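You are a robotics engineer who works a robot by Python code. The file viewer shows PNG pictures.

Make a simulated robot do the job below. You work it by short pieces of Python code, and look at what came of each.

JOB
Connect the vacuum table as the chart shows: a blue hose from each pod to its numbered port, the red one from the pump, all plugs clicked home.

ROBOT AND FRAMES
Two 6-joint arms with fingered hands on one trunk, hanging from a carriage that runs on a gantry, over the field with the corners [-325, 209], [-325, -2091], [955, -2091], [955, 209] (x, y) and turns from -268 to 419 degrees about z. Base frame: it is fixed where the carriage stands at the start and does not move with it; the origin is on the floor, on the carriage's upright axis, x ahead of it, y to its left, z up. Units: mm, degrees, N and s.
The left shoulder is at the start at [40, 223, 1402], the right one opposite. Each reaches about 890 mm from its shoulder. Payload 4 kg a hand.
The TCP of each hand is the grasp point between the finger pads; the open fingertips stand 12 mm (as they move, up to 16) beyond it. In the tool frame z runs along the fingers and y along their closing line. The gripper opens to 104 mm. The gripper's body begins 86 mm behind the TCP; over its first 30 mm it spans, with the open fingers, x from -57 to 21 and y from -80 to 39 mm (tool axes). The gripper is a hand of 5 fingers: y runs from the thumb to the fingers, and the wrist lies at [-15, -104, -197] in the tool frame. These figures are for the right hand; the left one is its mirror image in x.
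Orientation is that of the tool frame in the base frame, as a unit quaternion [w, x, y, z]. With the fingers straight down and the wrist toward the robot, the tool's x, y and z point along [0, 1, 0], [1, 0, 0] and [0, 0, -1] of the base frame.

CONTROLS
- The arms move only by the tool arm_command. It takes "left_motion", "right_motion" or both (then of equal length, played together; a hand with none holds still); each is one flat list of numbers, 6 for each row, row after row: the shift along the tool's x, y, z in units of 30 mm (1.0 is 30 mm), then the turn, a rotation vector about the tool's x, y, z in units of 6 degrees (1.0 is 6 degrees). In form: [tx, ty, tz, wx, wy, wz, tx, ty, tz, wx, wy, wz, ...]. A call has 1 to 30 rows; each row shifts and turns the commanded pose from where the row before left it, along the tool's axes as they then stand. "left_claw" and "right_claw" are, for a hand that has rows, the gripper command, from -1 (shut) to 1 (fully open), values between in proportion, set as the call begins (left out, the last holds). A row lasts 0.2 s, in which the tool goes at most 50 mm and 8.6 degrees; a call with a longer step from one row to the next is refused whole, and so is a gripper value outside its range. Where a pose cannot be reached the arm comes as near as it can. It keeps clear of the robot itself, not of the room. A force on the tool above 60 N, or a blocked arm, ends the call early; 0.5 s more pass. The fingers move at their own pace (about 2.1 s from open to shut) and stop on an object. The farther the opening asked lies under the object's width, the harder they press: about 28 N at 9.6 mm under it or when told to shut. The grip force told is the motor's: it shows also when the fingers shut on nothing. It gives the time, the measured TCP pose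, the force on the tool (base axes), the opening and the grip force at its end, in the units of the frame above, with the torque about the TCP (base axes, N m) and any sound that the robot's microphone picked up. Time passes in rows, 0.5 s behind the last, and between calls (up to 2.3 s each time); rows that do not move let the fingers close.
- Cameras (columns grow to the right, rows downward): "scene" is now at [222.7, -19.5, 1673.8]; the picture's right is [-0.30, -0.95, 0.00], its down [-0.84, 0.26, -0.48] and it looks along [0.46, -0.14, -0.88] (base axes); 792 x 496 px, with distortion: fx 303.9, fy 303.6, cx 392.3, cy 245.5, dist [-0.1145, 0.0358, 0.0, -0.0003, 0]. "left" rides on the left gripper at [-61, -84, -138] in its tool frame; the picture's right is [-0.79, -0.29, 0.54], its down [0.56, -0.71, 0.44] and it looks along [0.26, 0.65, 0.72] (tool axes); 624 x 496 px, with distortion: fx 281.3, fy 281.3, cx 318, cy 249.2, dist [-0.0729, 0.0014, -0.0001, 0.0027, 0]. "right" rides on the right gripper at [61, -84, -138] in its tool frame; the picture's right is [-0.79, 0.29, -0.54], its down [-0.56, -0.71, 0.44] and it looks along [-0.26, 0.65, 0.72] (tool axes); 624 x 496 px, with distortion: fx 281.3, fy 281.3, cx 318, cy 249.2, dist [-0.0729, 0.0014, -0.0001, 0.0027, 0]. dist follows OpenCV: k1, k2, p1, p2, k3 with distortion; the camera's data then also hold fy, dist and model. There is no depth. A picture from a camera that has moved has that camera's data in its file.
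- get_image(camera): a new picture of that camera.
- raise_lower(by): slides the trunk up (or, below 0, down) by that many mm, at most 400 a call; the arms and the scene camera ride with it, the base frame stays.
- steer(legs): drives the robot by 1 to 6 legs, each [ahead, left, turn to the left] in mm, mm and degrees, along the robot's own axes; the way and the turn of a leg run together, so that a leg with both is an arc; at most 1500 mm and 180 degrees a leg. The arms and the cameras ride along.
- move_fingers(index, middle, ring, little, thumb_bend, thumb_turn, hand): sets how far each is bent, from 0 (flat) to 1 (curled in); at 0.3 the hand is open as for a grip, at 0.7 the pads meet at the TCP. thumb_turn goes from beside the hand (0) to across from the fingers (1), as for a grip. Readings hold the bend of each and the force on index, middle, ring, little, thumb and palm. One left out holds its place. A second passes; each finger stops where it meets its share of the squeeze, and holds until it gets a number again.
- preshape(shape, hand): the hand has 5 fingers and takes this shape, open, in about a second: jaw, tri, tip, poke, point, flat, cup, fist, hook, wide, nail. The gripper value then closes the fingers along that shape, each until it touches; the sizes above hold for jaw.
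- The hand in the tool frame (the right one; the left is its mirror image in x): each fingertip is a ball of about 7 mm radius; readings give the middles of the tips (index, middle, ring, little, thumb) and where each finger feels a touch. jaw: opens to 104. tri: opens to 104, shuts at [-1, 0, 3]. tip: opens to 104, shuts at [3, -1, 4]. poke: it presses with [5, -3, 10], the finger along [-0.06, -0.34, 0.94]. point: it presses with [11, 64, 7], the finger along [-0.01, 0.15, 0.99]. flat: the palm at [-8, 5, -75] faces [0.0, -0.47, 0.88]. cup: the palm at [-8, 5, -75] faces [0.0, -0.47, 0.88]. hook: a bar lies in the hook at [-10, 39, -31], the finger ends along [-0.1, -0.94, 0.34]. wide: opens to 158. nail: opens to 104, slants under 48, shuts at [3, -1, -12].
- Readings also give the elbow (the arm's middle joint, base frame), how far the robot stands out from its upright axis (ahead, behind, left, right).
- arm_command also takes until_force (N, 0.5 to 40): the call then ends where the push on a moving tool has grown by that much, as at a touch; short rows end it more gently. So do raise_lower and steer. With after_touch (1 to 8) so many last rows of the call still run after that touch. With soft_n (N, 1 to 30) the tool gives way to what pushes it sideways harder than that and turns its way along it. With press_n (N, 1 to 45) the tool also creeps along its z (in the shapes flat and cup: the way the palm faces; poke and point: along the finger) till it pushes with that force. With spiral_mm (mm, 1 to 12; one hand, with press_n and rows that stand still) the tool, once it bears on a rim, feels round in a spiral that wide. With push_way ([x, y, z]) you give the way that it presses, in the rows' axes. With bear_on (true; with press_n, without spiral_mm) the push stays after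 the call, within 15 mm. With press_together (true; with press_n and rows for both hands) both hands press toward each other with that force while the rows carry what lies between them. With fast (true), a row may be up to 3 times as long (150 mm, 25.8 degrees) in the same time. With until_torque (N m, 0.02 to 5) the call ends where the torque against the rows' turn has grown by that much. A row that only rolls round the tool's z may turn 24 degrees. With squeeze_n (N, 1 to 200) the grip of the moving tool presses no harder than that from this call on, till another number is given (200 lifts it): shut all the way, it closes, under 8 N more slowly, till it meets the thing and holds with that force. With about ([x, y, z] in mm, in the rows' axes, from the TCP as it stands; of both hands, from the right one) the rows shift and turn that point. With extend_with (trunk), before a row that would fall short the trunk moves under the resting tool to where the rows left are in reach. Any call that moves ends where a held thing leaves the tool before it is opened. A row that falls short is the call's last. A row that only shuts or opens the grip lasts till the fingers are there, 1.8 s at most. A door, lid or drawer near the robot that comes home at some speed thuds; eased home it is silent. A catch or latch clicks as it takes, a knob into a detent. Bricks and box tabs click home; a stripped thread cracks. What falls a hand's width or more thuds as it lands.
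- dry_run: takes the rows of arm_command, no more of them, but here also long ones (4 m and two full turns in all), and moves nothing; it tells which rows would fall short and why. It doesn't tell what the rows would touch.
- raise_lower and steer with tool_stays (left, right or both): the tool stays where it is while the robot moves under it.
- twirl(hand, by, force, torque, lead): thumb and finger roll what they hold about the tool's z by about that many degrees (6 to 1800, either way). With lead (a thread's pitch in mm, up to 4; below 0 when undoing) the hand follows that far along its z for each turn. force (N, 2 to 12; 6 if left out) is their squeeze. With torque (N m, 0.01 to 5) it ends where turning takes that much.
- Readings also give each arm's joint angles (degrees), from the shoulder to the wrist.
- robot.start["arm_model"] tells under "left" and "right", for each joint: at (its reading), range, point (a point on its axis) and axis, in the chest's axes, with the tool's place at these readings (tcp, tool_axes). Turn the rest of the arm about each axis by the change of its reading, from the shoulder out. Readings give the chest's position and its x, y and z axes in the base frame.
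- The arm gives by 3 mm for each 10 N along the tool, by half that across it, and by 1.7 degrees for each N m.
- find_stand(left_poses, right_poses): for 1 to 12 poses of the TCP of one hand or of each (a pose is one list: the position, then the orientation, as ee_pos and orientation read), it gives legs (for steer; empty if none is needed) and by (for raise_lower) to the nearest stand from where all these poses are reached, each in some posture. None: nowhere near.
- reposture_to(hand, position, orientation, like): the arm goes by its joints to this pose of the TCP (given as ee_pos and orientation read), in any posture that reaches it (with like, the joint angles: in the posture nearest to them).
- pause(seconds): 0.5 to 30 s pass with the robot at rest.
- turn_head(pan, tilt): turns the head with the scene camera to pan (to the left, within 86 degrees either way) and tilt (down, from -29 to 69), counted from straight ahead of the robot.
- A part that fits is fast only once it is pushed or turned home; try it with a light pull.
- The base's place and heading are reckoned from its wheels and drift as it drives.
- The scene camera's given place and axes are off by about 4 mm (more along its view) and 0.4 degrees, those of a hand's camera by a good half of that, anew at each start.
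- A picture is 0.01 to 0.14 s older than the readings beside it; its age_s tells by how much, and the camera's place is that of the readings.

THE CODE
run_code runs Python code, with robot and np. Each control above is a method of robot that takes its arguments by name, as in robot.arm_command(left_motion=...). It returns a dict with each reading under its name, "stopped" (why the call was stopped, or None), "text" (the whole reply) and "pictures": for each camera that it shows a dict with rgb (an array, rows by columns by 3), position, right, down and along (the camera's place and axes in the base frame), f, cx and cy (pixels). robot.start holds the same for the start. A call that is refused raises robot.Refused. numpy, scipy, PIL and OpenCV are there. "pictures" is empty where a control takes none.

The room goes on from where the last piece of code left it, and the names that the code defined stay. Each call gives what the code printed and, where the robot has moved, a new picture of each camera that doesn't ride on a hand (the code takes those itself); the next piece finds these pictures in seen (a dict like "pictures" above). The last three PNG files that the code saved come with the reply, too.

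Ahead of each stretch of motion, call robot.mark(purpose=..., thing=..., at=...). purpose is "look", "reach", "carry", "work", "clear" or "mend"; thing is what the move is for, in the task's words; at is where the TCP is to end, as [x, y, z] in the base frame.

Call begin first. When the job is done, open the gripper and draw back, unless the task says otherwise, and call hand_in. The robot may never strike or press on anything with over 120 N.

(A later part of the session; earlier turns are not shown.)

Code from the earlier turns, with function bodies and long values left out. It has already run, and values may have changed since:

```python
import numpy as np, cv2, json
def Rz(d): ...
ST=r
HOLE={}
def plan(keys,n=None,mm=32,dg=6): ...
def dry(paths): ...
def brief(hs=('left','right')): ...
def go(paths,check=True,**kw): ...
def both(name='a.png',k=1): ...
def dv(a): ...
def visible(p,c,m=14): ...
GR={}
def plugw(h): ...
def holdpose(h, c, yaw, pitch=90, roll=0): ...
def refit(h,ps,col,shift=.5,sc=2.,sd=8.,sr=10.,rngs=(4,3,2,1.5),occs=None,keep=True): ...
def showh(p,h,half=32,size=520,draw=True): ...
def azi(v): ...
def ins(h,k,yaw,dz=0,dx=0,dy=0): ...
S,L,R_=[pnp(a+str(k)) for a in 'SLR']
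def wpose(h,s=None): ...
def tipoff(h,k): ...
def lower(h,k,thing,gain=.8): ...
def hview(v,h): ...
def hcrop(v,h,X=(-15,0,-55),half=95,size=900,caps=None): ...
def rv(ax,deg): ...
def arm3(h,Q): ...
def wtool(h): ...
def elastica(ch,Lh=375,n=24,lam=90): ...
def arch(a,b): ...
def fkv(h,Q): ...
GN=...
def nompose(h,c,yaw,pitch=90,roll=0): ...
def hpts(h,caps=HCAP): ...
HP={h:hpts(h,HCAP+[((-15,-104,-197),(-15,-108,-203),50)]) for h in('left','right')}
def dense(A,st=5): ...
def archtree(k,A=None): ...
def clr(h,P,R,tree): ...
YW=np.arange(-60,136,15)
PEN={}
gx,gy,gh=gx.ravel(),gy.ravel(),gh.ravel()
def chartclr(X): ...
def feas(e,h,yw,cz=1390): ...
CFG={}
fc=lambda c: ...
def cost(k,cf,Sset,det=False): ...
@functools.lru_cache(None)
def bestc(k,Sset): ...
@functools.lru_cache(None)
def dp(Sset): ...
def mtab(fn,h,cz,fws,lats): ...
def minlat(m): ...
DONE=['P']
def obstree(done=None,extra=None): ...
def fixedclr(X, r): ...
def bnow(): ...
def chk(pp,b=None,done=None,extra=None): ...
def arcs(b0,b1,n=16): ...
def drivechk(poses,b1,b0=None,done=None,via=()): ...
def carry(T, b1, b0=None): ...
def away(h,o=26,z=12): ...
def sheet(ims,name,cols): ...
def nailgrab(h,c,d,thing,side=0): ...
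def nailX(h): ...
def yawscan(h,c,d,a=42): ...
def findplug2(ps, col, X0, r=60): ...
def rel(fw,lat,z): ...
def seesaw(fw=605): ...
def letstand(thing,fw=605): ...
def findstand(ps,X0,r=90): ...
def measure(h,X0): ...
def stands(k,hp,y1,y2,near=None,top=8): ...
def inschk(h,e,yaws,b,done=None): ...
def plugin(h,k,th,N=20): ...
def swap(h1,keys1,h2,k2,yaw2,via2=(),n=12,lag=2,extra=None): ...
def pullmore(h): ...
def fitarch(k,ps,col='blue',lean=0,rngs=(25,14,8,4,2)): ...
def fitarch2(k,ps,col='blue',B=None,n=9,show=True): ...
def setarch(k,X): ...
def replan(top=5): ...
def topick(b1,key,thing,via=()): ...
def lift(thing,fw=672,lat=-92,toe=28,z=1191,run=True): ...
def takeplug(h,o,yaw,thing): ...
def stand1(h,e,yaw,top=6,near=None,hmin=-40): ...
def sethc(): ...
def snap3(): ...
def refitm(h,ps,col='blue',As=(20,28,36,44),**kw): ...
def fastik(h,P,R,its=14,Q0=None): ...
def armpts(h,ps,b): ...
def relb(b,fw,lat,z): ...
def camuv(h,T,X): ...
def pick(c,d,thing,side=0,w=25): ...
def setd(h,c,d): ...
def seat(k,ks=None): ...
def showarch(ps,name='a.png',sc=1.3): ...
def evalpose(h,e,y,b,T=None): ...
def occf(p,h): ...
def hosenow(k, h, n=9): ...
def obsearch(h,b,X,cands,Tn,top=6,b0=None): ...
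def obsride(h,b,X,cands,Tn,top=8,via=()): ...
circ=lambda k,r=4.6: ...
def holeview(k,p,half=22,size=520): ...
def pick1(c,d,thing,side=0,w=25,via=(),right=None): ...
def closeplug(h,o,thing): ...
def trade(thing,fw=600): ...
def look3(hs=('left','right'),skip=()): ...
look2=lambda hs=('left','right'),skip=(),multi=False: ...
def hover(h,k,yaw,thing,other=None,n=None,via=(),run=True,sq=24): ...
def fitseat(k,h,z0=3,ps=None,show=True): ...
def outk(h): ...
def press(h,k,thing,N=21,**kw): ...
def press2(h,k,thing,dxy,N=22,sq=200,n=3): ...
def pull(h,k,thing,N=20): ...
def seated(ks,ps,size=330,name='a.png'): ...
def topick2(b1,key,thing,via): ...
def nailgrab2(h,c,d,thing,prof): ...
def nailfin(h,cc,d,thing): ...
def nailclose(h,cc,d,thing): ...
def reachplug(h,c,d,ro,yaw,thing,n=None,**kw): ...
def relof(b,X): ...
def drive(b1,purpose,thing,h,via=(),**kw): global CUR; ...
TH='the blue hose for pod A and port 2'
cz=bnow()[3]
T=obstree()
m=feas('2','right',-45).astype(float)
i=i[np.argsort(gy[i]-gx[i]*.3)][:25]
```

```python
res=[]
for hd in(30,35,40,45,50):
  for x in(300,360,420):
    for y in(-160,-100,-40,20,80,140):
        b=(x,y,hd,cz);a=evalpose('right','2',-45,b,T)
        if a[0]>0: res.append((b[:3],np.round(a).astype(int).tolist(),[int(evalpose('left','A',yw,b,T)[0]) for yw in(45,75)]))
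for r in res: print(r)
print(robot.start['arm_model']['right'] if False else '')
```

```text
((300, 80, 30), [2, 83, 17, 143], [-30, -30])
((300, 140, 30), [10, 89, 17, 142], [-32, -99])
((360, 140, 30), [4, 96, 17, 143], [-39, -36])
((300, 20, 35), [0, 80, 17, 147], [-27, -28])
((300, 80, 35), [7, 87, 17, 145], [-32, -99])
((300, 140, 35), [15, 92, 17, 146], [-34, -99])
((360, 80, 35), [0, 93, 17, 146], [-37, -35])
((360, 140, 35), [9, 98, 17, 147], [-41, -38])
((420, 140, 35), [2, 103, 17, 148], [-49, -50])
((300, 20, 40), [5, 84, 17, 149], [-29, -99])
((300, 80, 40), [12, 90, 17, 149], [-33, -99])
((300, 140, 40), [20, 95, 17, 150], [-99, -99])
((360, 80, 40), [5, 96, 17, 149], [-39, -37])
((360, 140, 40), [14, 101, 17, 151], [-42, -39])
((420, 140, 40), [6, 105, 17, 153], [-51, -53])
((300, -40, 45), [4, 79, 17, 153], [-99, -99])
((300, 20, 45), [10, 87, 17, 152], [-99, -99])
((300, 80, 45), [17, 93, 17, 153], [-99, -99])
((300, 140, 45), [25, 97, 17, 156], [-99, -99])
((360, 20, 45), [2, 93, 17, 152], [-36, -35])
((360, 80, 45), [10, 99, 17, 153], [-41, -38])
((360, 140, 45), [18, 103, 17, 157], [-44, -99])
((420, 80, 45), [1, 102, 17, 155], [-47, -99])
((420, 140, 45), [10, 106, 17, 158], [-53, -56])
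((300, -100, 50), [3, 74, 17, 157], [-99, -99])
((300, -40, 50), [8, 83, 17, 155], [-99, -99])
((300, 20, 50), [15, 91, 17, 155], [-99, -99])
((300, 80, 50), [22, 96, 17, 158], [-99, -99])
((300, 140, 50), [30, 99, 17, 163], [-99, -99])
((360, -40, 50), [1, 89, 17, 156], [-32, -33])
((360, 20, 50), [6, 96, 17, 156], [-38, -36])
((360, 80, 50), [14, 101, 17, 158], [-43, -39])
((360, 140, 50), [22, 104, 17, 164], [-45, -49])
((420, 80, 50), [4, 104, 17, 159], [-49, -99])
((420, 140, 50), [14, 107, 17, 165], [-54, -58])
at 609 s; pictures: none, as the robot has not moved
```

```python
print({k:v['range'] for k,v in enumerate(robot.start['arm_model']['right']['joints'])} if 'joints' in robot.start['arm_model']['right'] else robot.start['arm_model']['right'])
for hd in(50,55,60,65,70,80):
  for x in(330,390,450,510):
    for y in(-280,-220,-160,-100,-40):
        b=(x,y,hd,cz);ps=[ins('right','2',-45,dz=z) for z in(27,-5)];X,mg,Q=armpts('right',ps,b)
        if mg.min()>2: print(b[:3],mg.round(0),Q[1].round(0))
```

```text
{'at': [22.5, -9.94, 0.0, 97.11, -9.72, -82.51, -1.2], 'range': [[-66.0, 170.0], [-23.0, 147.0], [0.0, 0.0], [2.0, 144.0], [-164.0, 164.0], [-115.0, 115.0], [-172.0, 172.0]], 'point': [[40.0, -152.3, 0.0], [40.0, -223.0, 0.0], [78.9, -205.2, -93.9], [197.7, -163.6, -301.6], [298.5, -160.5, -278.8], [480.1, -227.6, -176.1], [513.2, -227.6, -220.1]], 'axis': [[0.0, -1.0, 0.0], [-0.9239, 0.0, -0.3827], [0.0, 0.0, 0.0], [0.0661, -0.985, -0.1595], [0.8701, -0.0214, 0.4925], [-0.0173, -0.9998, -0.0128], [0.6018, -0.0002, -0.7986]], 'slides': [False, False, False, False, False, False, False], 'tcp': [584.6, -212.6, -373.4], 'tool_axes': [[0.0006, 1.0, 0.0002], [1.0, -0.0006, 0.0], [0.0, 0.0002, -1.0]]}
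(330, -40, 50) [5. 5.] [ -6.  -5.  86. -54. -62. 123.]
(330, -100, 55) [4. 5.] [ -2.  -6.  81. -56. -66. 127.]
(330, -40, 55) [ 9. 10.] [-10.  -1.  90. -51. -66. 126.]
(330, -280, 60) [2. 3.] [ 24. -10.  47. -62. -69. 141.]
(330, -220, 60) [2. 3.] [ 13.  -8.  63. -59. -70. 135.]
(330, -160, 60) [5. 6.] [  4.  -5.  75. -56. -70. 131.]
(330, -100, 60) [9. 9.] [ -5.  -1.  85. -52. -69. 129.]
(330, -40, 60) [14. 14.] [-14.   3.  93. -47. -69. 130.]
(390, -40, 60) [4. 5.] [-18.  -5.  97. -56. -68. 131.]
(330, -280, 65) [5. 6.] [ 20.  -6.  54. -57. -72. 140.]
(330, -220, 65) [7. 7.] [ 10.  -4.  68. -54. -73. 135.]
(330, -160, 65) [10. 10.] [  0.  -1.  80. -51. -73. 133.]
(330, -100, 65) [14. 14.] [ -9.   3.  89. -47. -73. 133.]
(330, -40, 65) [19. 18.] [-18.   8.  96. -43. -72. 135.]
(390, -100, 65) [4. 5.] [-13.  -6.  92. -56. -72. 133.]
(390, -40, 65) [9. 9.] [-22.  -2.  99. -53. -71. 135.]
(330, -280, 70) [9. 9.] [ 16.  -2.  60. -53. -75. 140.]
(330, -220, 70) [11. 11.] [  6.   1.  73. -50. -76. 137.]
(330, -160, 70) [15. 14.] [ -4.   4.  84. -47. -77. 136.]
(330, -100, 70) [19. 18.] [-13.   7.  92. -43. -76. 137.]
(330, -40, 70) [24. 23.] [-23.  12.  99. -40. -75. 141.]
(390, -280, 70) [2. 3.] [ 12.  -8.  64. -59. -77. 141.]
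(390, -220, 70) [4. 4.] [  2.  -7.  77. -57. -77. 138.]
(390, -160, 70) [6. 6.] [ -7.  -4.  87. -55. -77. 136.]
(390, -100, 70) [9. 9.] [-16.  -2.  95. -52. -76. 137.]
(390, -40, 70) [13. 13.] [-26.   2. 102. -49. -75. 140.]
(330, -280, 80) [19. 18.] [  7.   8.  71. -43. -81. 142.]
(330, -220, 80) [22. 21.] [ -3.  10.  82. -40. -83. 142.]
(330, -160, 80) [25. 24.] [-13.  13.  91. -37. -83. 144.]
(330, -100, 80) [29. 27.] [-23.  17.  98. -34. -82. 148.]
(330, -40, 80) [34. 56.] [-35.  45. 112. 171.  91. -21.]
(390, -280, 80) [11. 11.] [  5.   0.  74. -49. -84. 143.]
(390, -220, 80) [13. 13.] [ -5.   2.  85. -48. -84. 142.]
(390, -160, 80) [15. 15.] [-15.   4.  94. -46. -84. 143.]
(390, -100, 80) [18. 17.] [-25.   6. 101. -44. -83. 146.]
(390, -40, 80) [21. 20.] [-35.   9. 106. -42. -80. 151.]
(450, -280, 80) [3. 4.] [  3.  -7.  76. -57. -85. 144.]
(450, -220, 80) [3. 4.] [ -7.  -7.  86. -56. -85. 143.]
(450, -160, 80) [4. 5.] [-16.  -6.  95. -56. -83. 143.]
(450, -100, 80) [6. 6.] [-26.  -5. 102. -54. -81. 145.]
(450, -40, 80) [7. 8.] [-36.  -3. 107. -53. -78. 149.]
at 609 s; pictures: none, as the robot has not moved
```

```python
import itertools,time
setd('right',(-2,-1.5,6.2),(-.54,-.05,.84))
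t0=time.time();A0=HOLE['A']+[0,0,40]
cands=[]
for x,y,z,yw in itertools.product((740,770,800,830),(-50,-20,10,40),(915,960),(-15,0,15,30,45)):
    c=np.array([x,y,z],float);ch=c-A0;L_=np.linalg.norm(ch)
    if L_>245 or L_<150: continue
    p=holdpose('right',c,yw,90);W=p[0]+HP['right'][0]@p[1].T;hc=(T.query(W)[0]-HP['right'][1]-3).min()
    if hc<25 or fixedclr(W,HP['right'][1])<25: continue
    cands.append((c,yw,p,L_,hc,45+yw-2*(azi(ch)+90)))
print(len(cands));res=[]
for x,y,hd in itertools.product((310,350,390,430),(-160,-120,-80,-40,0),(-5,5,15)):
    b=(x,y,hd,cz);a=evalpose('left','A',45,b,T)
    if a[0]<4 or a[3]<45 or a[1]<30: continue
    o,mg,Q=armpts('right',[q[2] for q in cands],b)
    ok=[i for i in range(len(cands)) if mg[i]>3]
    if ok:
        i=min(ok,key=lambda i:abs(cands[i][5])+.3*cands[i][3]);res.append((round(abs(cands[i][5])+.3*cands[i][3]),b[:3],np.round(a).astype(int).tolist(),cands[i][0].tolist(),cands[i][1],round(cands[i][3]),round(cands[i][4]),round(cands[i][5]),round(mg[i]),round(Q[i,2])))
res.sort();[print(r) for r in res[:25]];print(time.time()-t0)
```

```text
68
2.989553928375244
at 609 s; pictures: none, as the robot has not moved
```

```python
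for hd in(5,15,25,35,45):
  for x in(330,400,470,540):
    row=[]
    for y in(-330,-260,-190,-120,-50):
        b=(x,y,hd,cz);a=evalpose('left','A',50,b,T)
        if a[0]<2: continue
        o,mg,Q=armpts('right',[q[2] for q in cands],b);i=np.argmax(mg)
        row.append((y,int(a[0]),int(a[1]),int(a[3]),'R',int(mg[i]),cands[i][0].astype(int).tolist(),cands[i][1]))
    if row: print(hd,x,row)
```

```text
5 330 [(-330, 35, 67, 44, 'R', -26, [800, -20, 960], 45), (-260, 27, 75, 44, 'R', -26, [800, -20, 960], 45), (-190, 19, 80, 44, 'R', -22, [800, -20, 960], 45), (-120, 9, 83, 44, 'R', -14, [800, -20, 960], 45)]
5 400 [(-330, 40, 80, 44, 'R', -39, [770, -20, 915], 45), (-260, 31, 88, 44, 'R', -36, [770, -20, 915], 45), (-190, 21, 93, 44, 'R', -31, [770, -20, 915], 45), (-120, 10, 95, 44, 'R', -22, [770, -20, 915], 45)]
5 470 [(-330, 45, 89, 44, 'R', -49, [770, -20, 915], 45), (-260, 36, 96, 44, 'R', -47, [770, -20, 915], 45), (-190, 24, 101, 44, 'R', -41, [770, -20, 915], 45), (-120, 11, 104, 44, 'R', -31, [770, -20, 915], 45)]
5 540 [(-330, 50, 93, 44, 'R', -61, [770, -20, 915], 45), (-260, 41, 100, 44, 'R', -59, [770, -20, 915], 45), (-190, 28, 107, 44, 'R', -52, [770, -20, 915], 45), (-120, 13, 110, 44, 'R', -40, [770, -20, 915], 45)]
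15 330 [(-330, 26, 56, 44, 'R', -22, [800, -20, 960], 45), (-260, 17, 66, 44, 'R', -20, [800, -20, 960], 45), (-190, 9, 72, 44, 'R', -14, [800, -20, 960], 45)]
15 400 [(-330, 28, 74, 44, 'R', -34, [770, -20, 915], 45), (-260, 20, 82, 44, 'R', -30, [770, -20, 915], 45), (-190, 11, 87, 44, 'R', -23, [800, -20, 960], 45)]
15 470 [(-330, 34, 86, 44, 'R', -44, [770, -20, 915], 45), (-260, 25, 93, 44, 'R', -41, [770, -20, 915], 45), (-190, 14, 98, 44, 'R', -34, [770, -20, 915], 45)]
15 540 [(-330, 41, 94, 44, 'R', -56, [770, -20, 915], 45), (-260, 31, 101, 44, 'R', -54, [770, -20, 915], 45), (-190, 19, 106, 44, 'R', -46, [770, -20, 915], 45), (-120, 4, 109, 44, 'R', -34, [770, -20, 915], 45)]
25 330 [(-330, 19, 39, 44, 'R', -16, [800, -20, 960], 45), (-260, 10, 53, 44, 'R', -11, [800, -20, 960], 45)]
25 400 [(-330, 19, 63, 44, 'R', -27, [800, -20, 960], 45), (-260, 10, 73, 44, 'R', -22, [800, -20, 960], 45)]
25 470 [(-330, 23, 79, 44, 'R', -39, [770, -20, 915], 45), (-260, 14, 87, 44, 'R', -34, [770, -20, 915], 45), (-190, 4, 92, 44, 'R', -26, [770, -20, 915], 45)]
25 540 [(-330, 29, 90, 44, 'R', -51, [770, -20, 915], 45), (-260, 20, 97, 44, 'R', -48, [770, -20, 915], 45), (-190, 9, 103, 44, 'R', -40, [770, -20, 915], 45)]
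35 330 [(-260, 4, 33, 44, 'R', -1, [800, -20, 960], 45)]
35 400 [(-330, 12, 49, 44, 'R', -19, [800, -20, 960], 45), (-260, 2, 62, 44, 'R', -12, [800, -20, 960], 45)]
35 470 [(-330, 13, 69, 44, 'R', -32, [800, -20, 960], 45), (-260, 4, 79, 44, 'R', -26, [800, -20, 960], 45)]
35 540 [(-330, 18, 82, 44, 'R', -45, [800, 40, 915], -15), (-260, 10, 91, 44, 'R', -42, [770, -20, 915], 45)]
45 470 [(-330, 5, 55, 44, 'R', -23, [800, -20, 960], 45)]
45 540 [(-330, 8, 72, 44, 'R', -39, [770, -20, 915], 45)]
at 609 s; pictures: none, as the robot has not moved
```

```python
res=[]
for hd in(30,35,40,45,50,55):
  for fw,lat in itertools.product((540,590,630),(-20,-50,-80)):
    xy=HOLE['A'][:2]-dv(hd)[:2]*fw-dv(hd-90)[:2]*lat;b=(xy[0],xy[1],hd,cz)
    for yl in(35,45):
        a=evalpose('left','A',yl,b,T)
        if a[0]<3 or a[3]<30: continue
        cs=[(df,dl,z,ry) for df in(-40,20) for dl in(130,160,190) for z in(1100,1130) for ry in(20,32)]
        ps=[holdpose('right',relb(b,fw+df,lat+dl,z),hd+ry,58) for df,dl,z,ry in cs];o,mg,Q=armpts('right',ps,b)
        for i,cd in enumerate(cs):
            chord=np.linalg.norm([cd[0],cd[1],cd[2]-855])
            if mg[i]>2.5 and chord<320:
                W=o[i][0]@Rz(hd).T+[b[0],b[1],cz];hc=(T.query(W)[0]-o[i][1]-3).min()
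                if hc>30: res.append((round(chord),np.round(b[:3]).astype(int).tolist(),fw,lat,yl,np.round(a).astype(int).tolist(),cd,round(mg[i]),round(hc)))
res.sort();print(len(res))
for hd in(30,35,40,45,50,55):
    for r in [r for r in res if r[1][2]==hd][:5]: print(r)
```

```text
91
(311, [360, -196, 30], 630, -80, 35, [4, 61, 70, 36], (20, 190, 1100, 32), 5, 93)
(311, [395, -239, 35], 630, -80, 35, [6, 58, 70, 36], (20, 190, 1100, 32), 5, 100)
(293, [415, -255, 40], 630, -50, 35, [5, 53, 70, 36], (20, 160, 1100, 32), 5, 83)
(311, [415, -255, 40], 630, -50, 35, [5, 53, 70, 36], (20, 190, 1100, 20), 5, 90)
(311, [415, -255, 40], 630, -50, 35, [5, 53, 70, 36], (20, 190, 1100, 32), 9, 91)
(311, [434, -278, 40], 630, -80, 35, [8, 55, 70, 36], (20, 190, 1100, 32), 5, 91)
(311, [434, -278, 40], 630, -80, 45, [4, 61, 74, 42], (20, 190, 1100, 32), 5, 91)
(278, [434, -272, 45], 630, -20, 35, [4, 47, 70, 36], (20, 130, 1100, 32), 5, 75)
(293, [434, -272, 45], 630, -20, 35, [4, 47, 70, 36], (20, 160, 1100, 20), 5, 77)
(293, [434, -272, 45], 630, -20, 35, [4, 47, 70, 36], (20, 160, 1100, 32), 9, 77)
(293, [455, -293, 45], 630, -50, 35, [7, 49, 70, 36], (20, 160, 1100, 32), 5, 77)
(295, [434, -272, 45], 630, -20, 35, [4, 47, 70, 36], (-40, 160, 1100, 32), 4, 76)
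(278, [476, -308, 50], 630, -20, 35, [6, 41, 70, 36], (20, 130, 1100, 32), 5, 71)
(293, [476, -308, 50], 630, -20, 35, [6, 41, 70, 36], (20, 160, 1100, 20), 5, 72)
(293, [476, -308, 50], 630, -20, 35, [6, 41, 70, 36], (20, 160, 1100, 32), 9, 72)
(293, [499, -327, 50], 630, -50, 35, [9, 43, 70, 36], (20, 160, 1100, 32), 5, 72)
(293, [499, -327, 50], 630, -50, 45, [5, 53, 74, 42], (20, 160, 1100, 32), 5, 72)
(278, [520, -340, 55], 630, -20, 35, [9, 31, 70, 36], (20, 130, 1100, 32), 5, 68)
(278, [520, -340, 55], 630, -20, 45, [4, 47, 74, 42], (20, 130, 1100, 32), 5, 68)
(293, [520, -340, 55], 630, -20, 35, [9, 31, 70, 36], (20, 160, 1100, 20), 5, 68)
(293, [520, -340, 55], 630, -20, 35, [9, 31, 70, 36], (20, 160, 1100, 32), 9, 68)
(293, [520, -340, 55], 630, -20, 45, [4, 47, 74, 42], (20, 160, 1100, 20), 5, 68)
at 609 s; pictures: none, as the robot has not moved
```

```python
b1=(425.,-265.,41.,cz);yA=38
inschk('left','A',(32,38,44),b1)
for back,z in((20,905),(50,910),(80,915)):
    TL=holdpose('left',HOLE['A']*[1,1,0]-dv(41)*back+[0,0,z],yA-4,90);TR=holdpose('right',relb(b1,650-back,128,1135),41+26,56)
    kL=[carry(TL,b1)];kR=[carry(TR,b1)];pp=plan({'left':kL,'right':kR},n=5);print('back',back,kL[0][0].round(0));chk(pp);drivechk({'left':kL[0],'right':kR[0]},b1)
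```

```text
left A [(32, 'm6', 'J4 50', 'h69', 'f1'), (38, 'm4', 'J4 55', 'h71', 'f1'), (44, 'm1', 'J4 58', 'h73', 'f0')]
back 20 [482. 131. 912.]
left marg [5, 4, 4, 3, 3] J4min 54 J6 -60 -53
   hoses [362, 370, 379, 388, 393] 
   fixed [79, 85, 93, 99, 103]
right marg [1, 2, 2, 3, 3] J4min 85 J6 -96 -90
   hoses [275, 272, 268, 265, 263] 
   fixed [181, 188, 195, 202, 206]
   hands [174, 176, 178, 180, 182]
drive x max 536 y max -265
left drive hoses [393, 376, 358, 340, 322, 304, 280, 253, 227, 200, 173, 146, 119, 93] 
   fixed [103, 89, 77, 66, 55, 45, 37, 30, 25, 22, 22, 24, 42, 49]
right drive hoses [263, 246, 226, 205, 185, 166, 149, 133, 121, 112, 107, 108, 113, 123] 
   fixed [206, 203, 202, 203, 207, 215, 226, 241, 258, 279, 281, 280, 278, 276]
back 50 [482. 101. 917.]
left marg [5, 3, 2, 1, 0] J4min 56 J6 -64 -53
   hoses [361, 366, 372, 379, 383] 
   fixed [82, 96, 111, 124, 132]
right marg [1, 0, 0, 0, 0] J4min 86 J6 -100 -90
   hoses [276, 273, 266, 261, 259] 
   fixed [185, 198, 212, 224, 232]
   hands [172, 170, 167, 165, 164]
drive x max 536 y max -265
left drive hoses [383, 366, 348, 331, 313, 295, 277, 256, 231, 205, 178, 151, 125, 98] 
   fixed [132, 118, 105, 94, 83, 72, 63, 56, 50, 47, 45, 45, 50, 67]
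right drive hoses [259, 239, 219, 199, 180, 162, 145, 130, 117, 108, 102, 101, 105, 112] 
   fixed [232, 229, 228, 229, 232, 239, 247, 258, 273, 282, 280, 278, 276, 274]
back 80 [482.  71. 922.]
left marg [4, 2, 0, -1, -2] J4min 58 J6 -67 -54
   hoses [359, 362, 366, 371, 375] 
   fixed [86, 106, 129, 149, 160]
right marg [0, -1, -2, -3, -4] J4min 87 J6 -103 -91
   hoses [277, 269, 261, 255, 252] 
   fixed [189, 207, 229, 247, 258]
   hands [170, 164, 156, 148, 144]
drive x max 536 y max -265
left drive hoses [375, 358, 341, 323, 306, 288, 270, 253, 235, 211, 185, 159, 133, 107] 
   fixed [160, 146, 134, 122, 111, 100, 90, 82, 75, 71, 68, 67, 68, 76]
right drive hoses [252, 233, 215, 196, 179, 161, 145, 131, 118, 109, 103, 101, 101, 106] 
   fixed [258, 256, 254, 255, 257, 262, 268, 278, 289, 286, 284, 281, 278, 276]
at 609 s; pictures: none, as the robot has not moved
```

```python
X0,r0=HP['left'];print(GR['left'])
for yw in(-45,-30,-15,0,15,30,45,60,75,90):
    P,R=ins('left','A',yw,dz=0);W=P+X0@R.T;ds=[fixedclr(W[i:i+1],r0[i:i+1]) for i in range(len(W))];i=np.argmin(ds)
    out=[yw,round(ds[i],1),X0[i].round(0).tolist(),r0[i]]
    for e in('B',):
        P,R=nompose('left',HOLE[e]+[0,0,14.2],yw);out.append(round(fixedclr(P+X0@R.T,r0),1))
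    print(out)
print(GN['left'])
```

```text
{'c': array([ 2.76, -0.64,  6.57]), 'd': array([ 0.58, -0.  ,  0.81]), 'u': array([-0.71, -0.48,  0.51])}
[-45, 11.2, [-0.0, -13.0, -4.0], np.float64(9.0), 7.7]
[-30, 12.2, [48.0, 15.0, -45.0], np.float64(9.0), 9.5]
[-15, 1.0, [15.0, -108.0, -203.0], np.float64(50.0), 6.3]
[0, -23.7, [15.0, -108.0, -203.0], np.float64(50.0), 6.3]
[15, 0.9, [15.0, -104.0, -197.0], np.float64(50.0), 4.8]
[30, 2.3, [10.0, 20.0, -6.0], np.float64(8.0), 1.7]
[45, 0.6, [10.0, 20.0, -6.0], np.float64(8.0), 0.5]
[60, 0.3, [10.0, 20.0, -6.0], np.float64(8.0), 0.6]
[75, 1.1, [10.0, 20.0, -6.0], np.float64(8.0), 2.0]
[90, 3.8, [10.0, 20.0, -6.0], np.float64(8.0), 5.3]
{'c': array([1., 1., 6.]), 'd': array([ 0.6 , -0.08,  0.8 ])}
at 609 s; pictures: none, as the robot has not moved
```

```python
yA=31
TL=holdpose('left',HOLE['A']*[1,1,0]-dv(41)*38+[0,0,908],yA,90);TR=holdpose('right',relb(b1,635,126,1140),41+26,56)
kL=[carry(TL,b1)];kR=[carry(TR,b1)];pp=plan({'left':kL,'right':kR},n=5);chk(pp);drivechk({'left':kL[0],'right':kR[0]},b1);print(dry(pp))
robot.mark(purpose='carry',thing=TH,at=kL[0][0].round(0).tolist())
r=go(pp)
snap3();both('b.png',1.2)
```

```text
left marg [5, 4, 3, 3, 3] J4min 55 J6 -64 -53
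   hoses [361, 367, 374, 382, 386] 
   fixed [81, 91, 103, 113, 119]
right marg [1, 2, 3, 3, 4] J4min 85 J6 -96 -90
   hoses [276, 273, 269, 266, 265] 
   fixed [181, 187, 194, 200, 204]
   hands [175, 178, 181, 184, 185]
drive x max 536 y max -265
left drive hoses [386, 369, 351, 334, 316, 298, 280, 254, 228, 202, 175, 148, 121, 94] 
   fixed [119, 105, 93, 81, 69, 58, 50, 43, 38, 35, 34, 34, 47, 60]
right drive hoses [265, 252, 231, 211, 191, 172, 155, 140, 127, 118, 114, 114, 119, 126] 
   fixed [204, 201, 200, 201, 205, 213, 224, 239, 257, 277, 284, 282, 281, 279]
(True, ['every row is in reach'])
left err [-0.8 -2.1  1.1] 0.2 deg
right err [-0.3  0.9  1.4] 0.4 deg
>> left joints allow a turn about the tool's z of: [60.0, -10.0]
>> right joints allow a turn about the tool's z of: [10.0, -70.0]
left P [481.7 110.8 916.1] F [0.2, 0.4, 0.1] w 8.8 g 16.4 tips [-6.2, 10.3, 4.1] [-0.3, -13.6, 3.2] ff [6.6, 8.7, 0.0, 0.0, 15.2, 0.0] q [21.5, -9.8, 0.0, 77.5, 27.8, -64.9, -1.0]
right P [ 659.9  156.4 1147.7] F [0.9, -0.7, -0.6] w 8.6 g 12.3 tips [6.2, 9.9, 4.1] [1.9, -13.8, 2.3] ff [8.4, 1.2, 0.0, 0.0, 9.3, 0.1] q [42.2, -15.7, 0.0, 91.0, 0.2, -96.8, -21.0]
at 612 s; pictures: scene, b.png
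```

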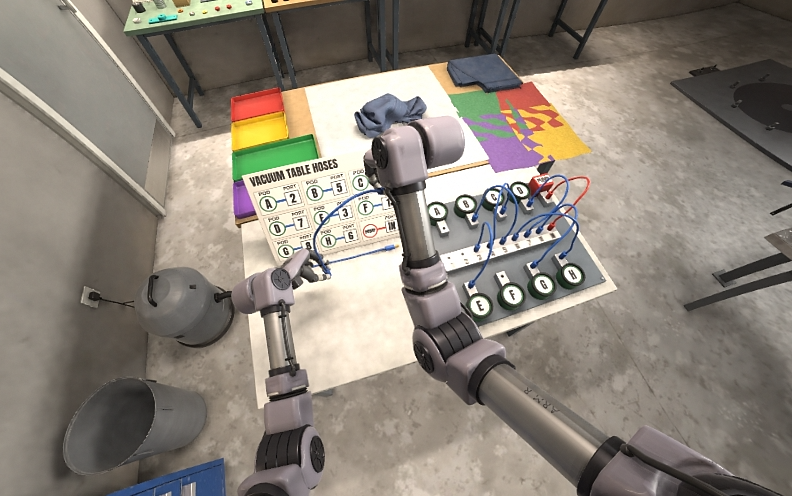

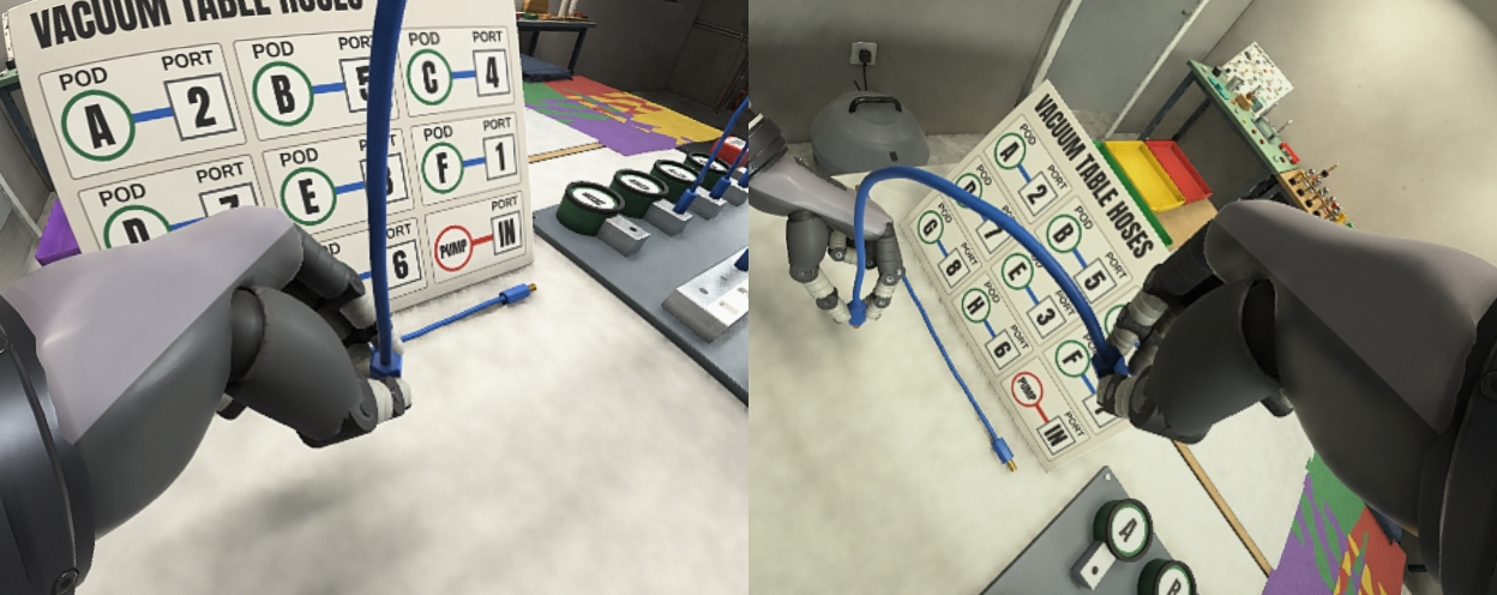

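```python
print(ST['right_fingertips'],ST['right_touch'])
g0={k:v.copy() for k,v in GR['right'].items()}
refit('right',[R_],'blue',occs=[occf(R_,'right')],shift=.3,sc=2.5,sd=8,sr=30)
sheet([showh(R_,'right',size=600),showh(R_,'right',size=600,draw=False),showh(S,'right',size=600,draw=False)],'a.png',3)
print(visible(L,plugw('right')[0],5))
```

```text
[[6.2, 9.9, 4.1], [-10.1, 7.1, 3.0], [-26.4, -3.7, -66.1], [-42.6, -6.8, -70.9], [1.9, -13.8, 2.3]] [[4.9, 5.5, 3.2], [-5.3, 3.9, 10.9], None, None, [2.2, -8.6, 3.4]]
c [ 661.21  152.24 1139.84] d [ 0.64  0.37 -0.68] roll -16 n [32] sd [0.7 0.9 1.2 2.9 4.1 1.5] rms 0.68 
right in hand [-0.7 -2.6  8.8] [-0.72  0.01  0.69] [0.19 0.96 0.19]
False
at 612 s; pictures: a.png
```

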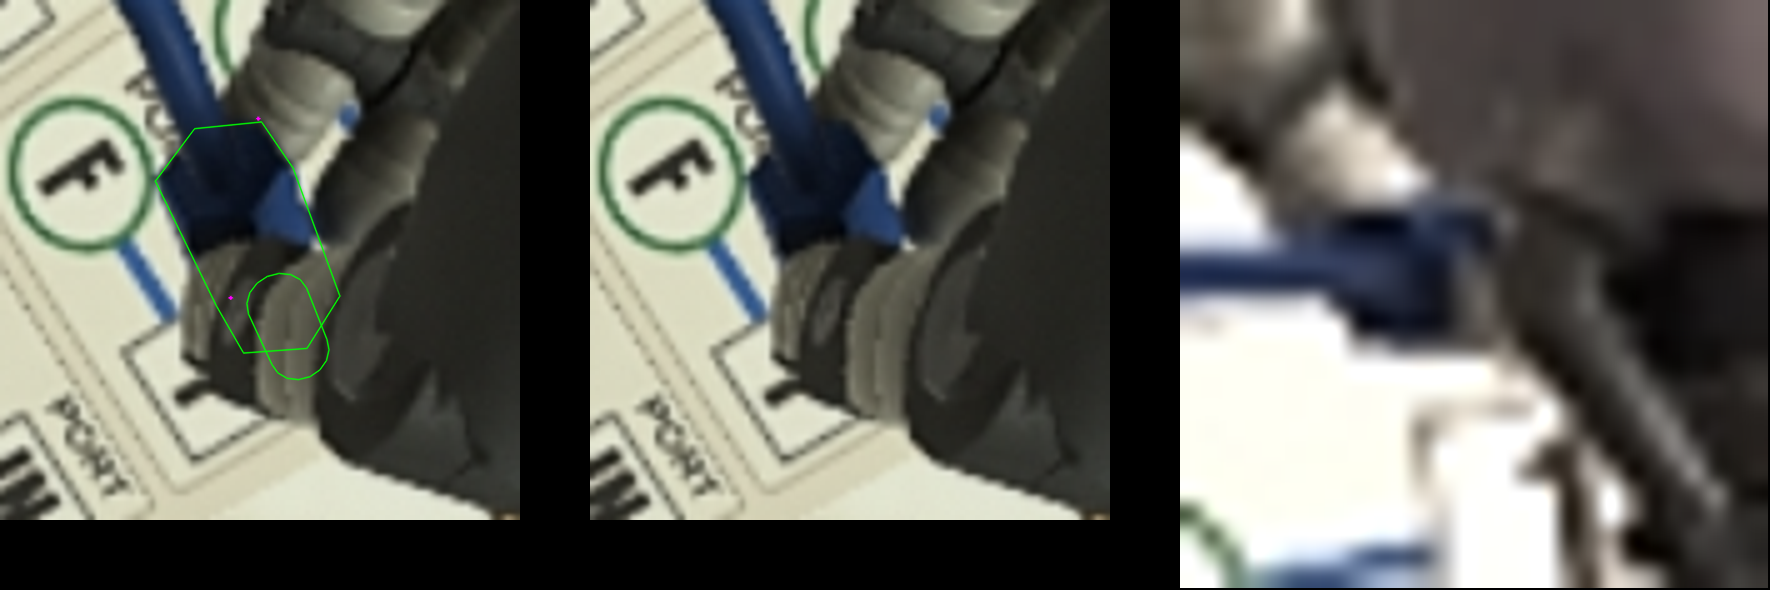

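```python
drivechk({h:wpose(h) for h in('left','right')},b1)
r=drive(b1,'carry',TH,'left');print(r['stopped']);brief()
look3(['left'],skip=());print(tipoff('left','A'))
```

```text
drive x max 536 y max -265
left drive hoses [386, 368, 351, 333, 315, 297, 279, 254, 228, 201, 175, 148, 121, 94] 
   fixed [122, 108, 96, 84, 72, 61, 53, 46, 41, 38, 36, 37, 49, 63]
right drive hoses [267, 253, 233, 212, 193, 174, 157, 142, 129, 120, 116, 116, 120, 129] 
   fixed [206, 204, 203, 203, 207, 215, 226, 240, 258, 278, 285, 283, 282, 280]
[ 423.7 -267.2   40.8 1391.2]
None
left P [835.7 158.6 916.8] F [-0.2, -0.5, -0.1] w 8.8 g 16.8 tips [-6.2, 10.3, 4.1] [-0.3, -13.6, 3.2] ff [6.5, 8.7, 0.0, 0.0, 14.9, 0.0] q [21.7, -9.7, 0.0, 77.2, 27.9, -64.8, -1.0]
right P [ 986.    52.9 1149. ] F [0.1, -0.1, -0.5] w 8.0 g 12.0 tips [6.2, 9.9, 4.1] [-0.1, -13.7, 2.8] ff [8.1, 1.5, 0.0, 0.1, 9.1, 0.0] q [42.2, -15.7, 0.0, 91.0, 0.2, -96.8, -20.9]
S209 n [ 1.37  0.88  0.23 -0.32  0.53 -0.11] {'A': 0.2}
L209 n [ 0.6   0.61 -0.   -0.06 -0.07 -0.11] {'1': 0.0, '2': 0.1, 'F': 0.1}
R209 n [-0.66  0.13 -0.04 -0.   -0.12 -0.03] {'A': 0.1, 'F': 0.0}
c [836.04 156.88 910.24] d [-0.01 -0.04 -1.  ] roll -2 n [31, 22] sd [0.3 0.2 0.5 0.6 0.5 1. ] rms 0.63 [ 0.   0.1  0.2 -0.1]
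left in hand [ 2.6 -1.2  5.7] [ 0.56 -0.03  0.83] [-0.75 -0.45  0.49]
(array([-29.7, -32.2,  42.1]), array([-0.01, -0.04, -1.  ]))
at 615 s; pictures: scene, a.png, b.png
```

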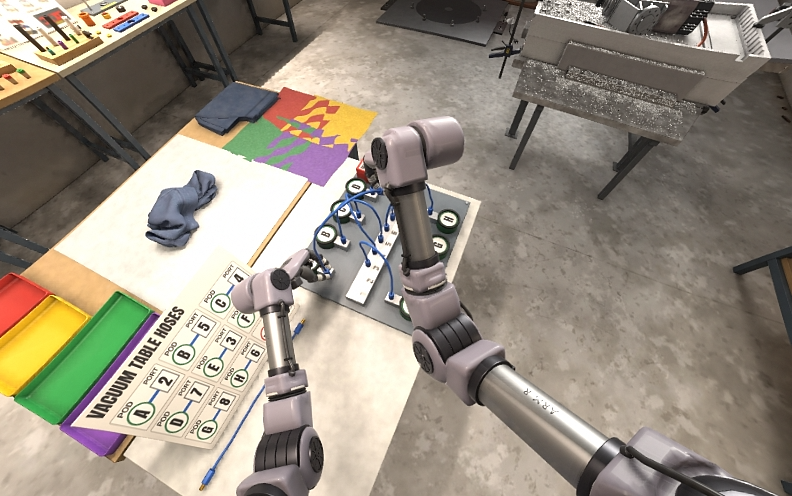

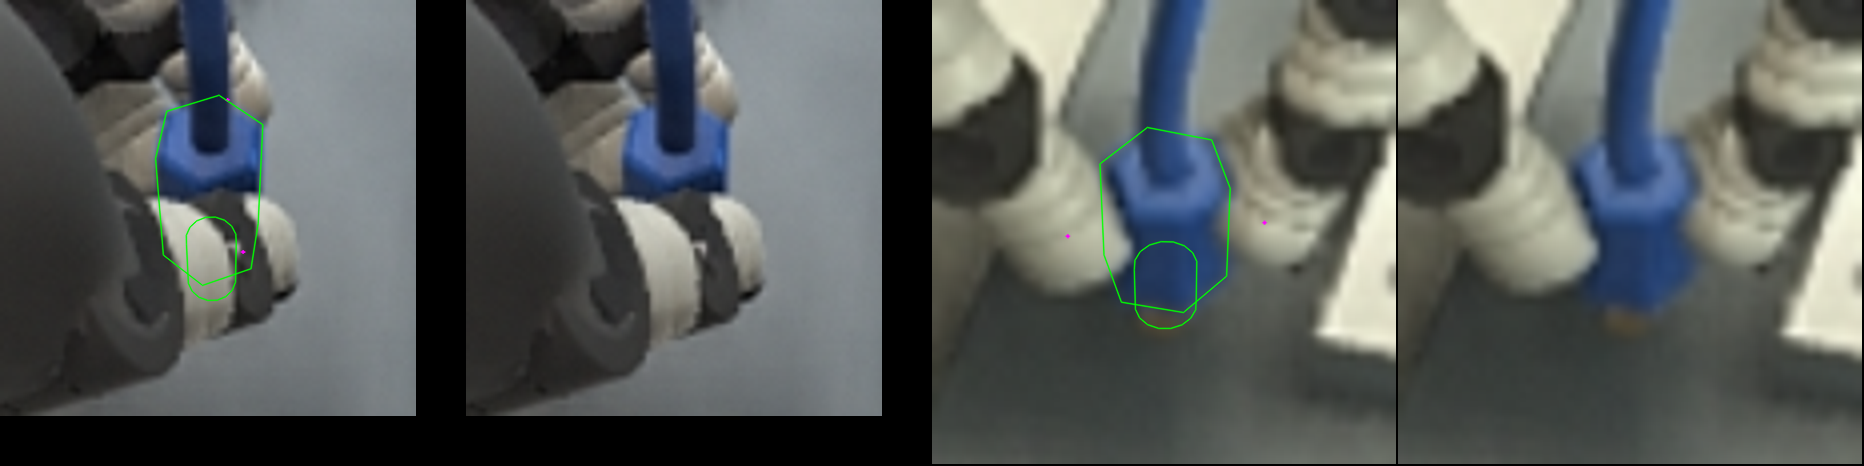

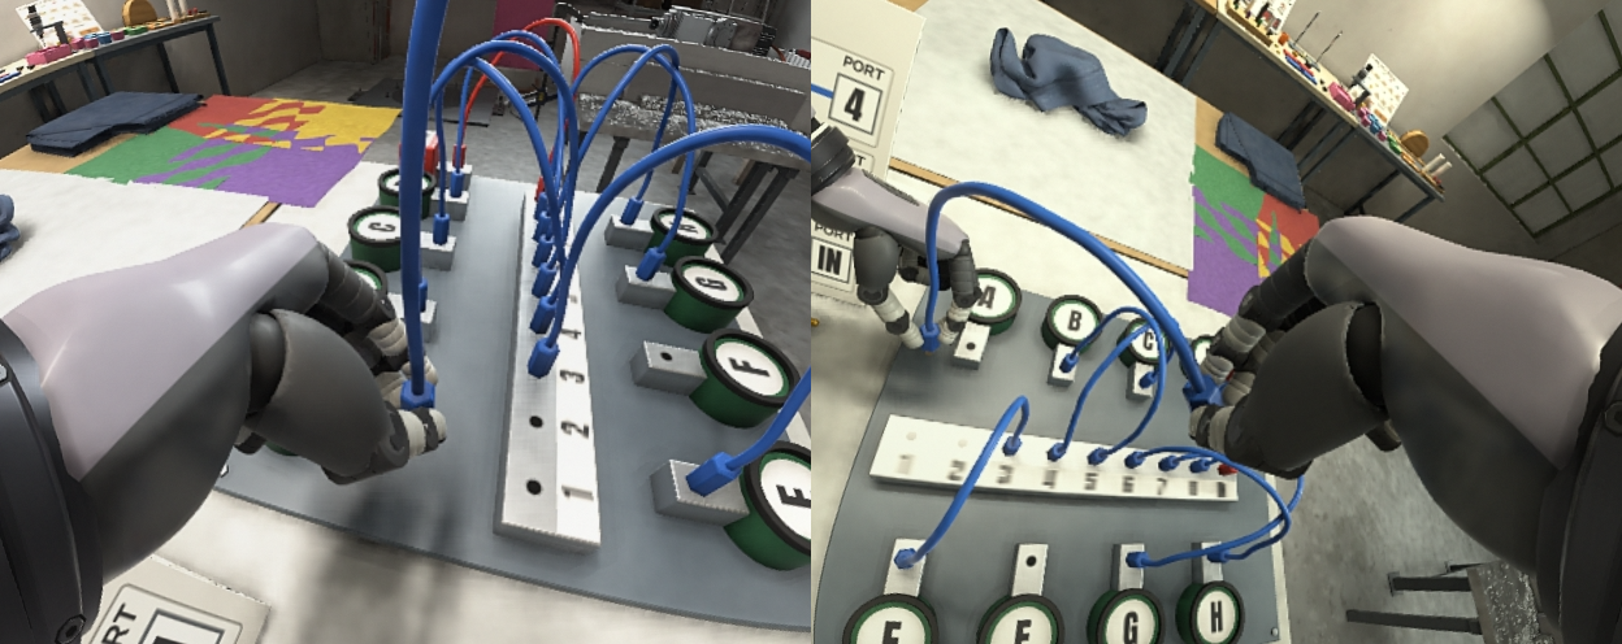

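```python
th='the blue plug in pod A'
P,R=wpose('right');TR=(P+dv(41)*22+dv(131)*8+[0,0,-42],R)
pp=plan({'right':[TR]},n=3);chk(pp);print(camuv('right',TR,HOLE['A']+[0,0,20]))
robot.mark(purpose='carry',thing=TH,at=TR[0].round(0).tolist());go(pp)
r=hover('left','A',yA,TH,sq=26)
```

```text
right marg [4, 4, 4] J4min 83 J6 -94 -88
   hoses [116, 95, 82] 
   fixed [281, 275, 266]
(109, 259, 'dist', 418)
right err [-0.3  0.7 -1.2] 0.1 deg
>> right joints allow a turn about the tool's z of: [10.0, -80.0]
right P [ 996.8   75.5 1105.3] F [0.7, 0.8, 0.2] w 7.7 g 11.8 tips [6.2, 9.9, 4.1] [-0.1, -13.7, 2.8] ff [8.1, 1.1, 0.0, 0.0, 9.0, 0.0] q [41.5, -15.2, 0.0, 82.9, 0.7, -88.1, -21.2]
left marg [3, 4, 5, 6, 7] J4min 59 J6 -63 -54
   hoses [91, 91, 86, 79, 75] 
   fixed [58, 48, 36, 27, 21]
left err [ 1.4 -1.1 -0.4] 0.4 deg
>> left joints allow a turn about the tool's z of: [30.0, -90.0]
left P [867.2 188.2 886. ] F [-0.4, 0.7, -0.2] w 6.2 g 26.1 tips [-6.2, 8.7, 2.6] [-0.3, -13.6, 3.2] ff [11.3, 16.1, 0.0, 0.0, 25.3, 0.0] q [30.2, -8.1, 0.0, 58.9, 31.7, -54.8, -7.6]
S210 no holes
L210 n [ 0.16  0.84 -0.4  -0.11 -0.16 -0.06] {'1': 0.1, '2': 0.1, 'F': 0.1}
R210 n [ 0.67 -0.31 -0.55 -0.02  0.04  0.01] {'1': 0.1, '2': 0.0, 'F': 0.1}
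c [865.83 187.35 880.31] d [ 0.04 -0.06 -1.  ] roll 2 n [31, 22] sd [0.3 0.2 0.5 0.6 0.6 1.4] rms 0.72 [ 0.1  0.1  0.2 -0.2]
left in hand [ 2.6 -1.5  5.6] [ 0.5  -0.02  0.86] [-0.76 -0.49  0.43]
tip (array([ 1.5, -2.1, 12.2]), array([ 0.04, -0.06, -1.  ]))
at 618 s; pictures: scene, a.png, b.png
```

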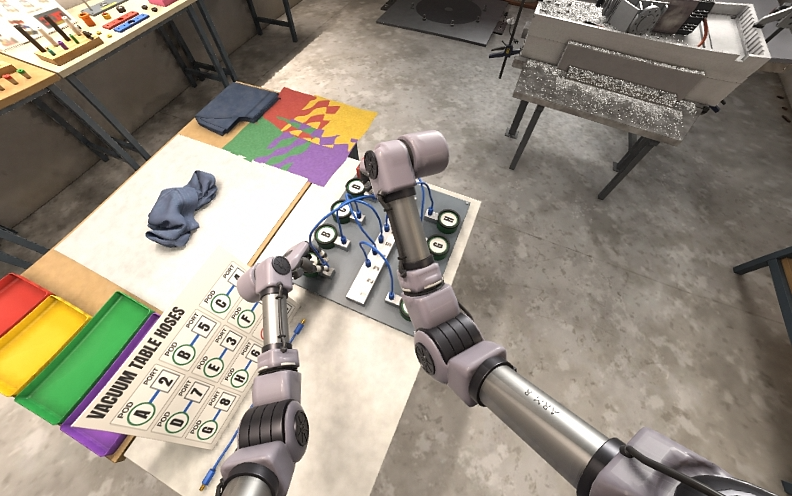

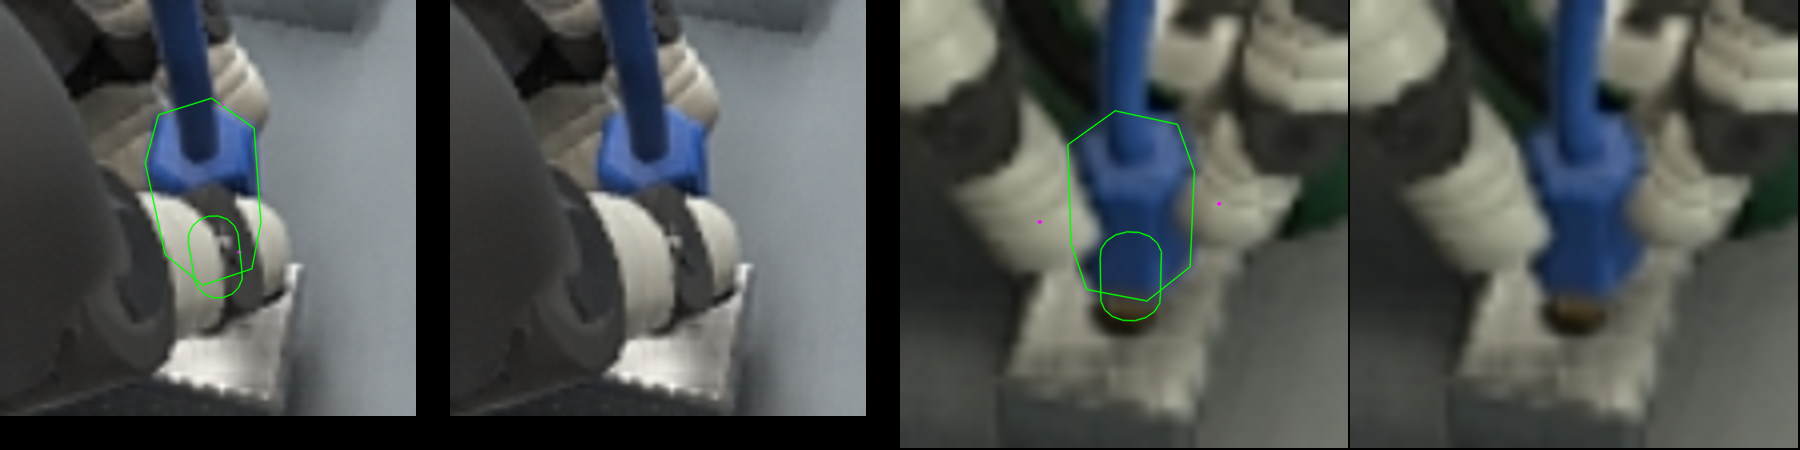

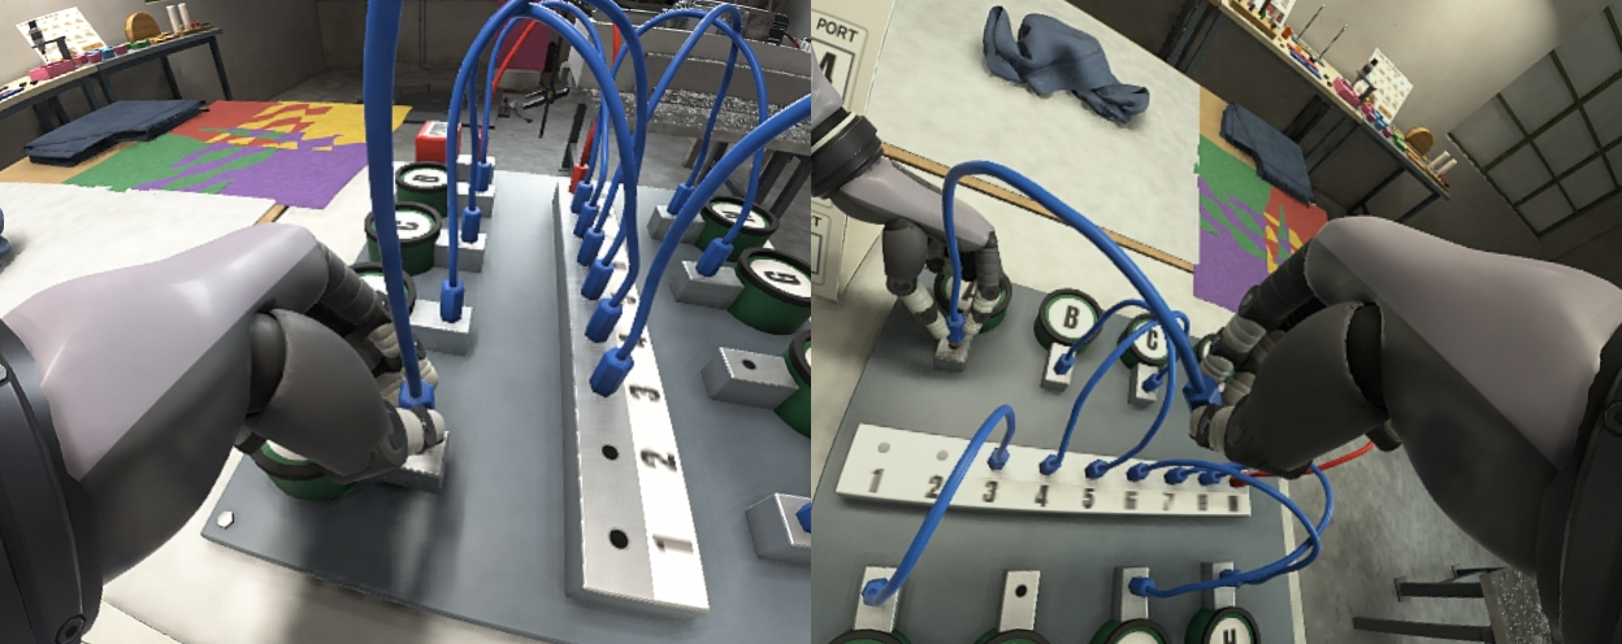

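```python
ok=plugin('left','A',th,N=22);print(ok)
```

```text
STOPPED: stopped in row 7 (left hand): the force on the tool changed by as much as was asked; the commanded pose now lies on the row's line, as far along as the tool got
left err [1.1 2.5 9.1] 0.4 deg
>> left joints allow a turn about the tool's z of: [30.0, -40.0]
>> stopped in row 7 (left hand): the force on the tool changed by as much as was asked; the commanded pose now lies on the row's line, as far along as the tool got
left P [867.2 192.  868.4] F [0.7, 2.0, 0.1] w 5.6 g 26.1 tips [-6.5, 8.3, 4.5] [-1.6, -13.5, 3.9] ff [10.7, 18.7, 0.0, 0.0, 26.1, 0.0] q [31.1, -8.8, 0.0, 54.6, 28.9, -51.2, -9.3]
tip (array([ 1.2,  2.7, -5.9]), array([ 0.01, -0.01, -1.  ]))
S211 no holes
False
at 620 s; pictures: scene, a.png
```

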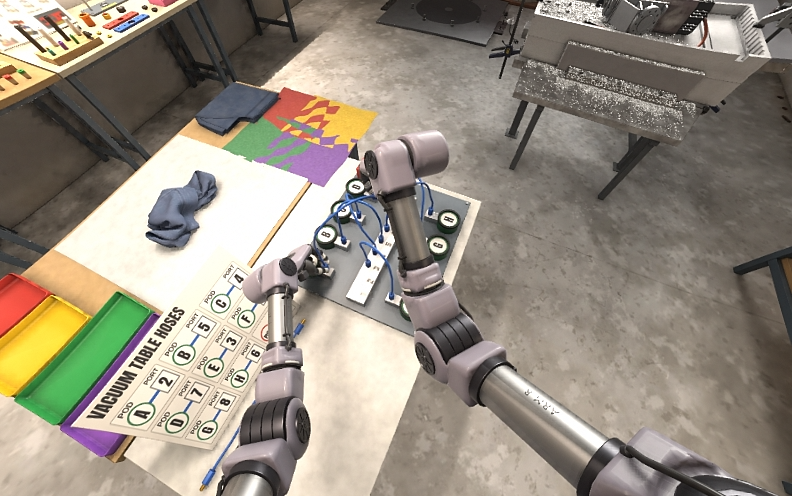

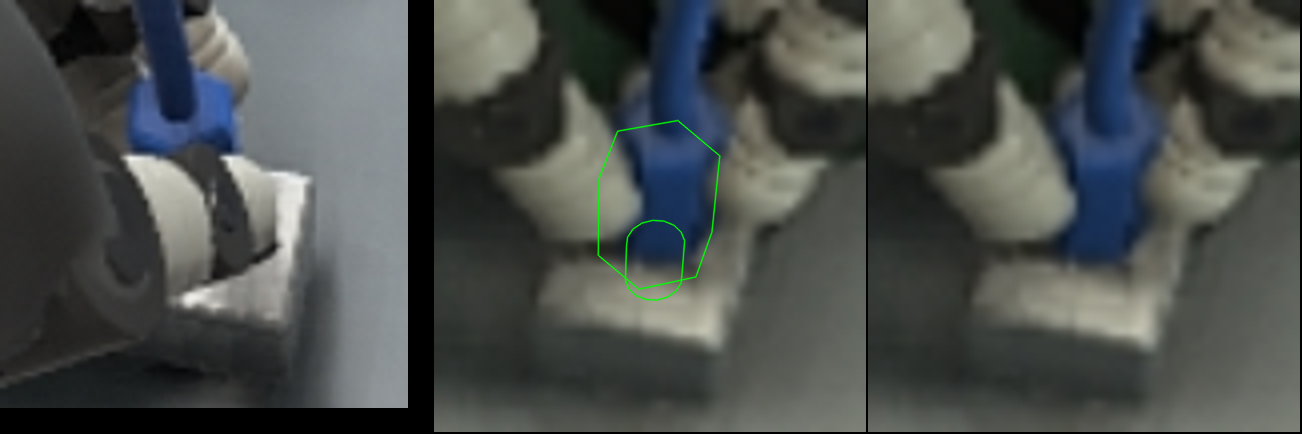

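```python
c,d,ro,u_=fitseat('A','left',z0=7)
P,R=wpose('left');print('in hand',(R.T@(c-P)).round(1),(R.T@d).round(2),ST['left_touch'])
X0,r0=HP['left'];print([round(fixedclr(P-[0,0,z]+X0@R.T,r0),1) for z in(0,4,7,10)])
```

```text
c [866.14 189.78 861.29] d [-0.03 -0.07 -1.  ] roll -7 n [28, 10] sd [0.3 0.2 0.5 0.8 0.8 1.2] rms 0.67 [-0.   0.1  0.1 -0.1]
centre off [0.7 1.9 6.7] top off [1.1 2.9 6.7] tilt 4.3
in hand [ 2.2 -1.3  6.2] [ 0.47 -0.09  0.88] [[-3.8, 6.6, 1.9], [6.8, 4.1, 6.0], None, None, [-0.7, -9.2, 2.5]]
[6.2, 3.3, 1.6, -0.4]
at 620 s; pictures: a.png
```

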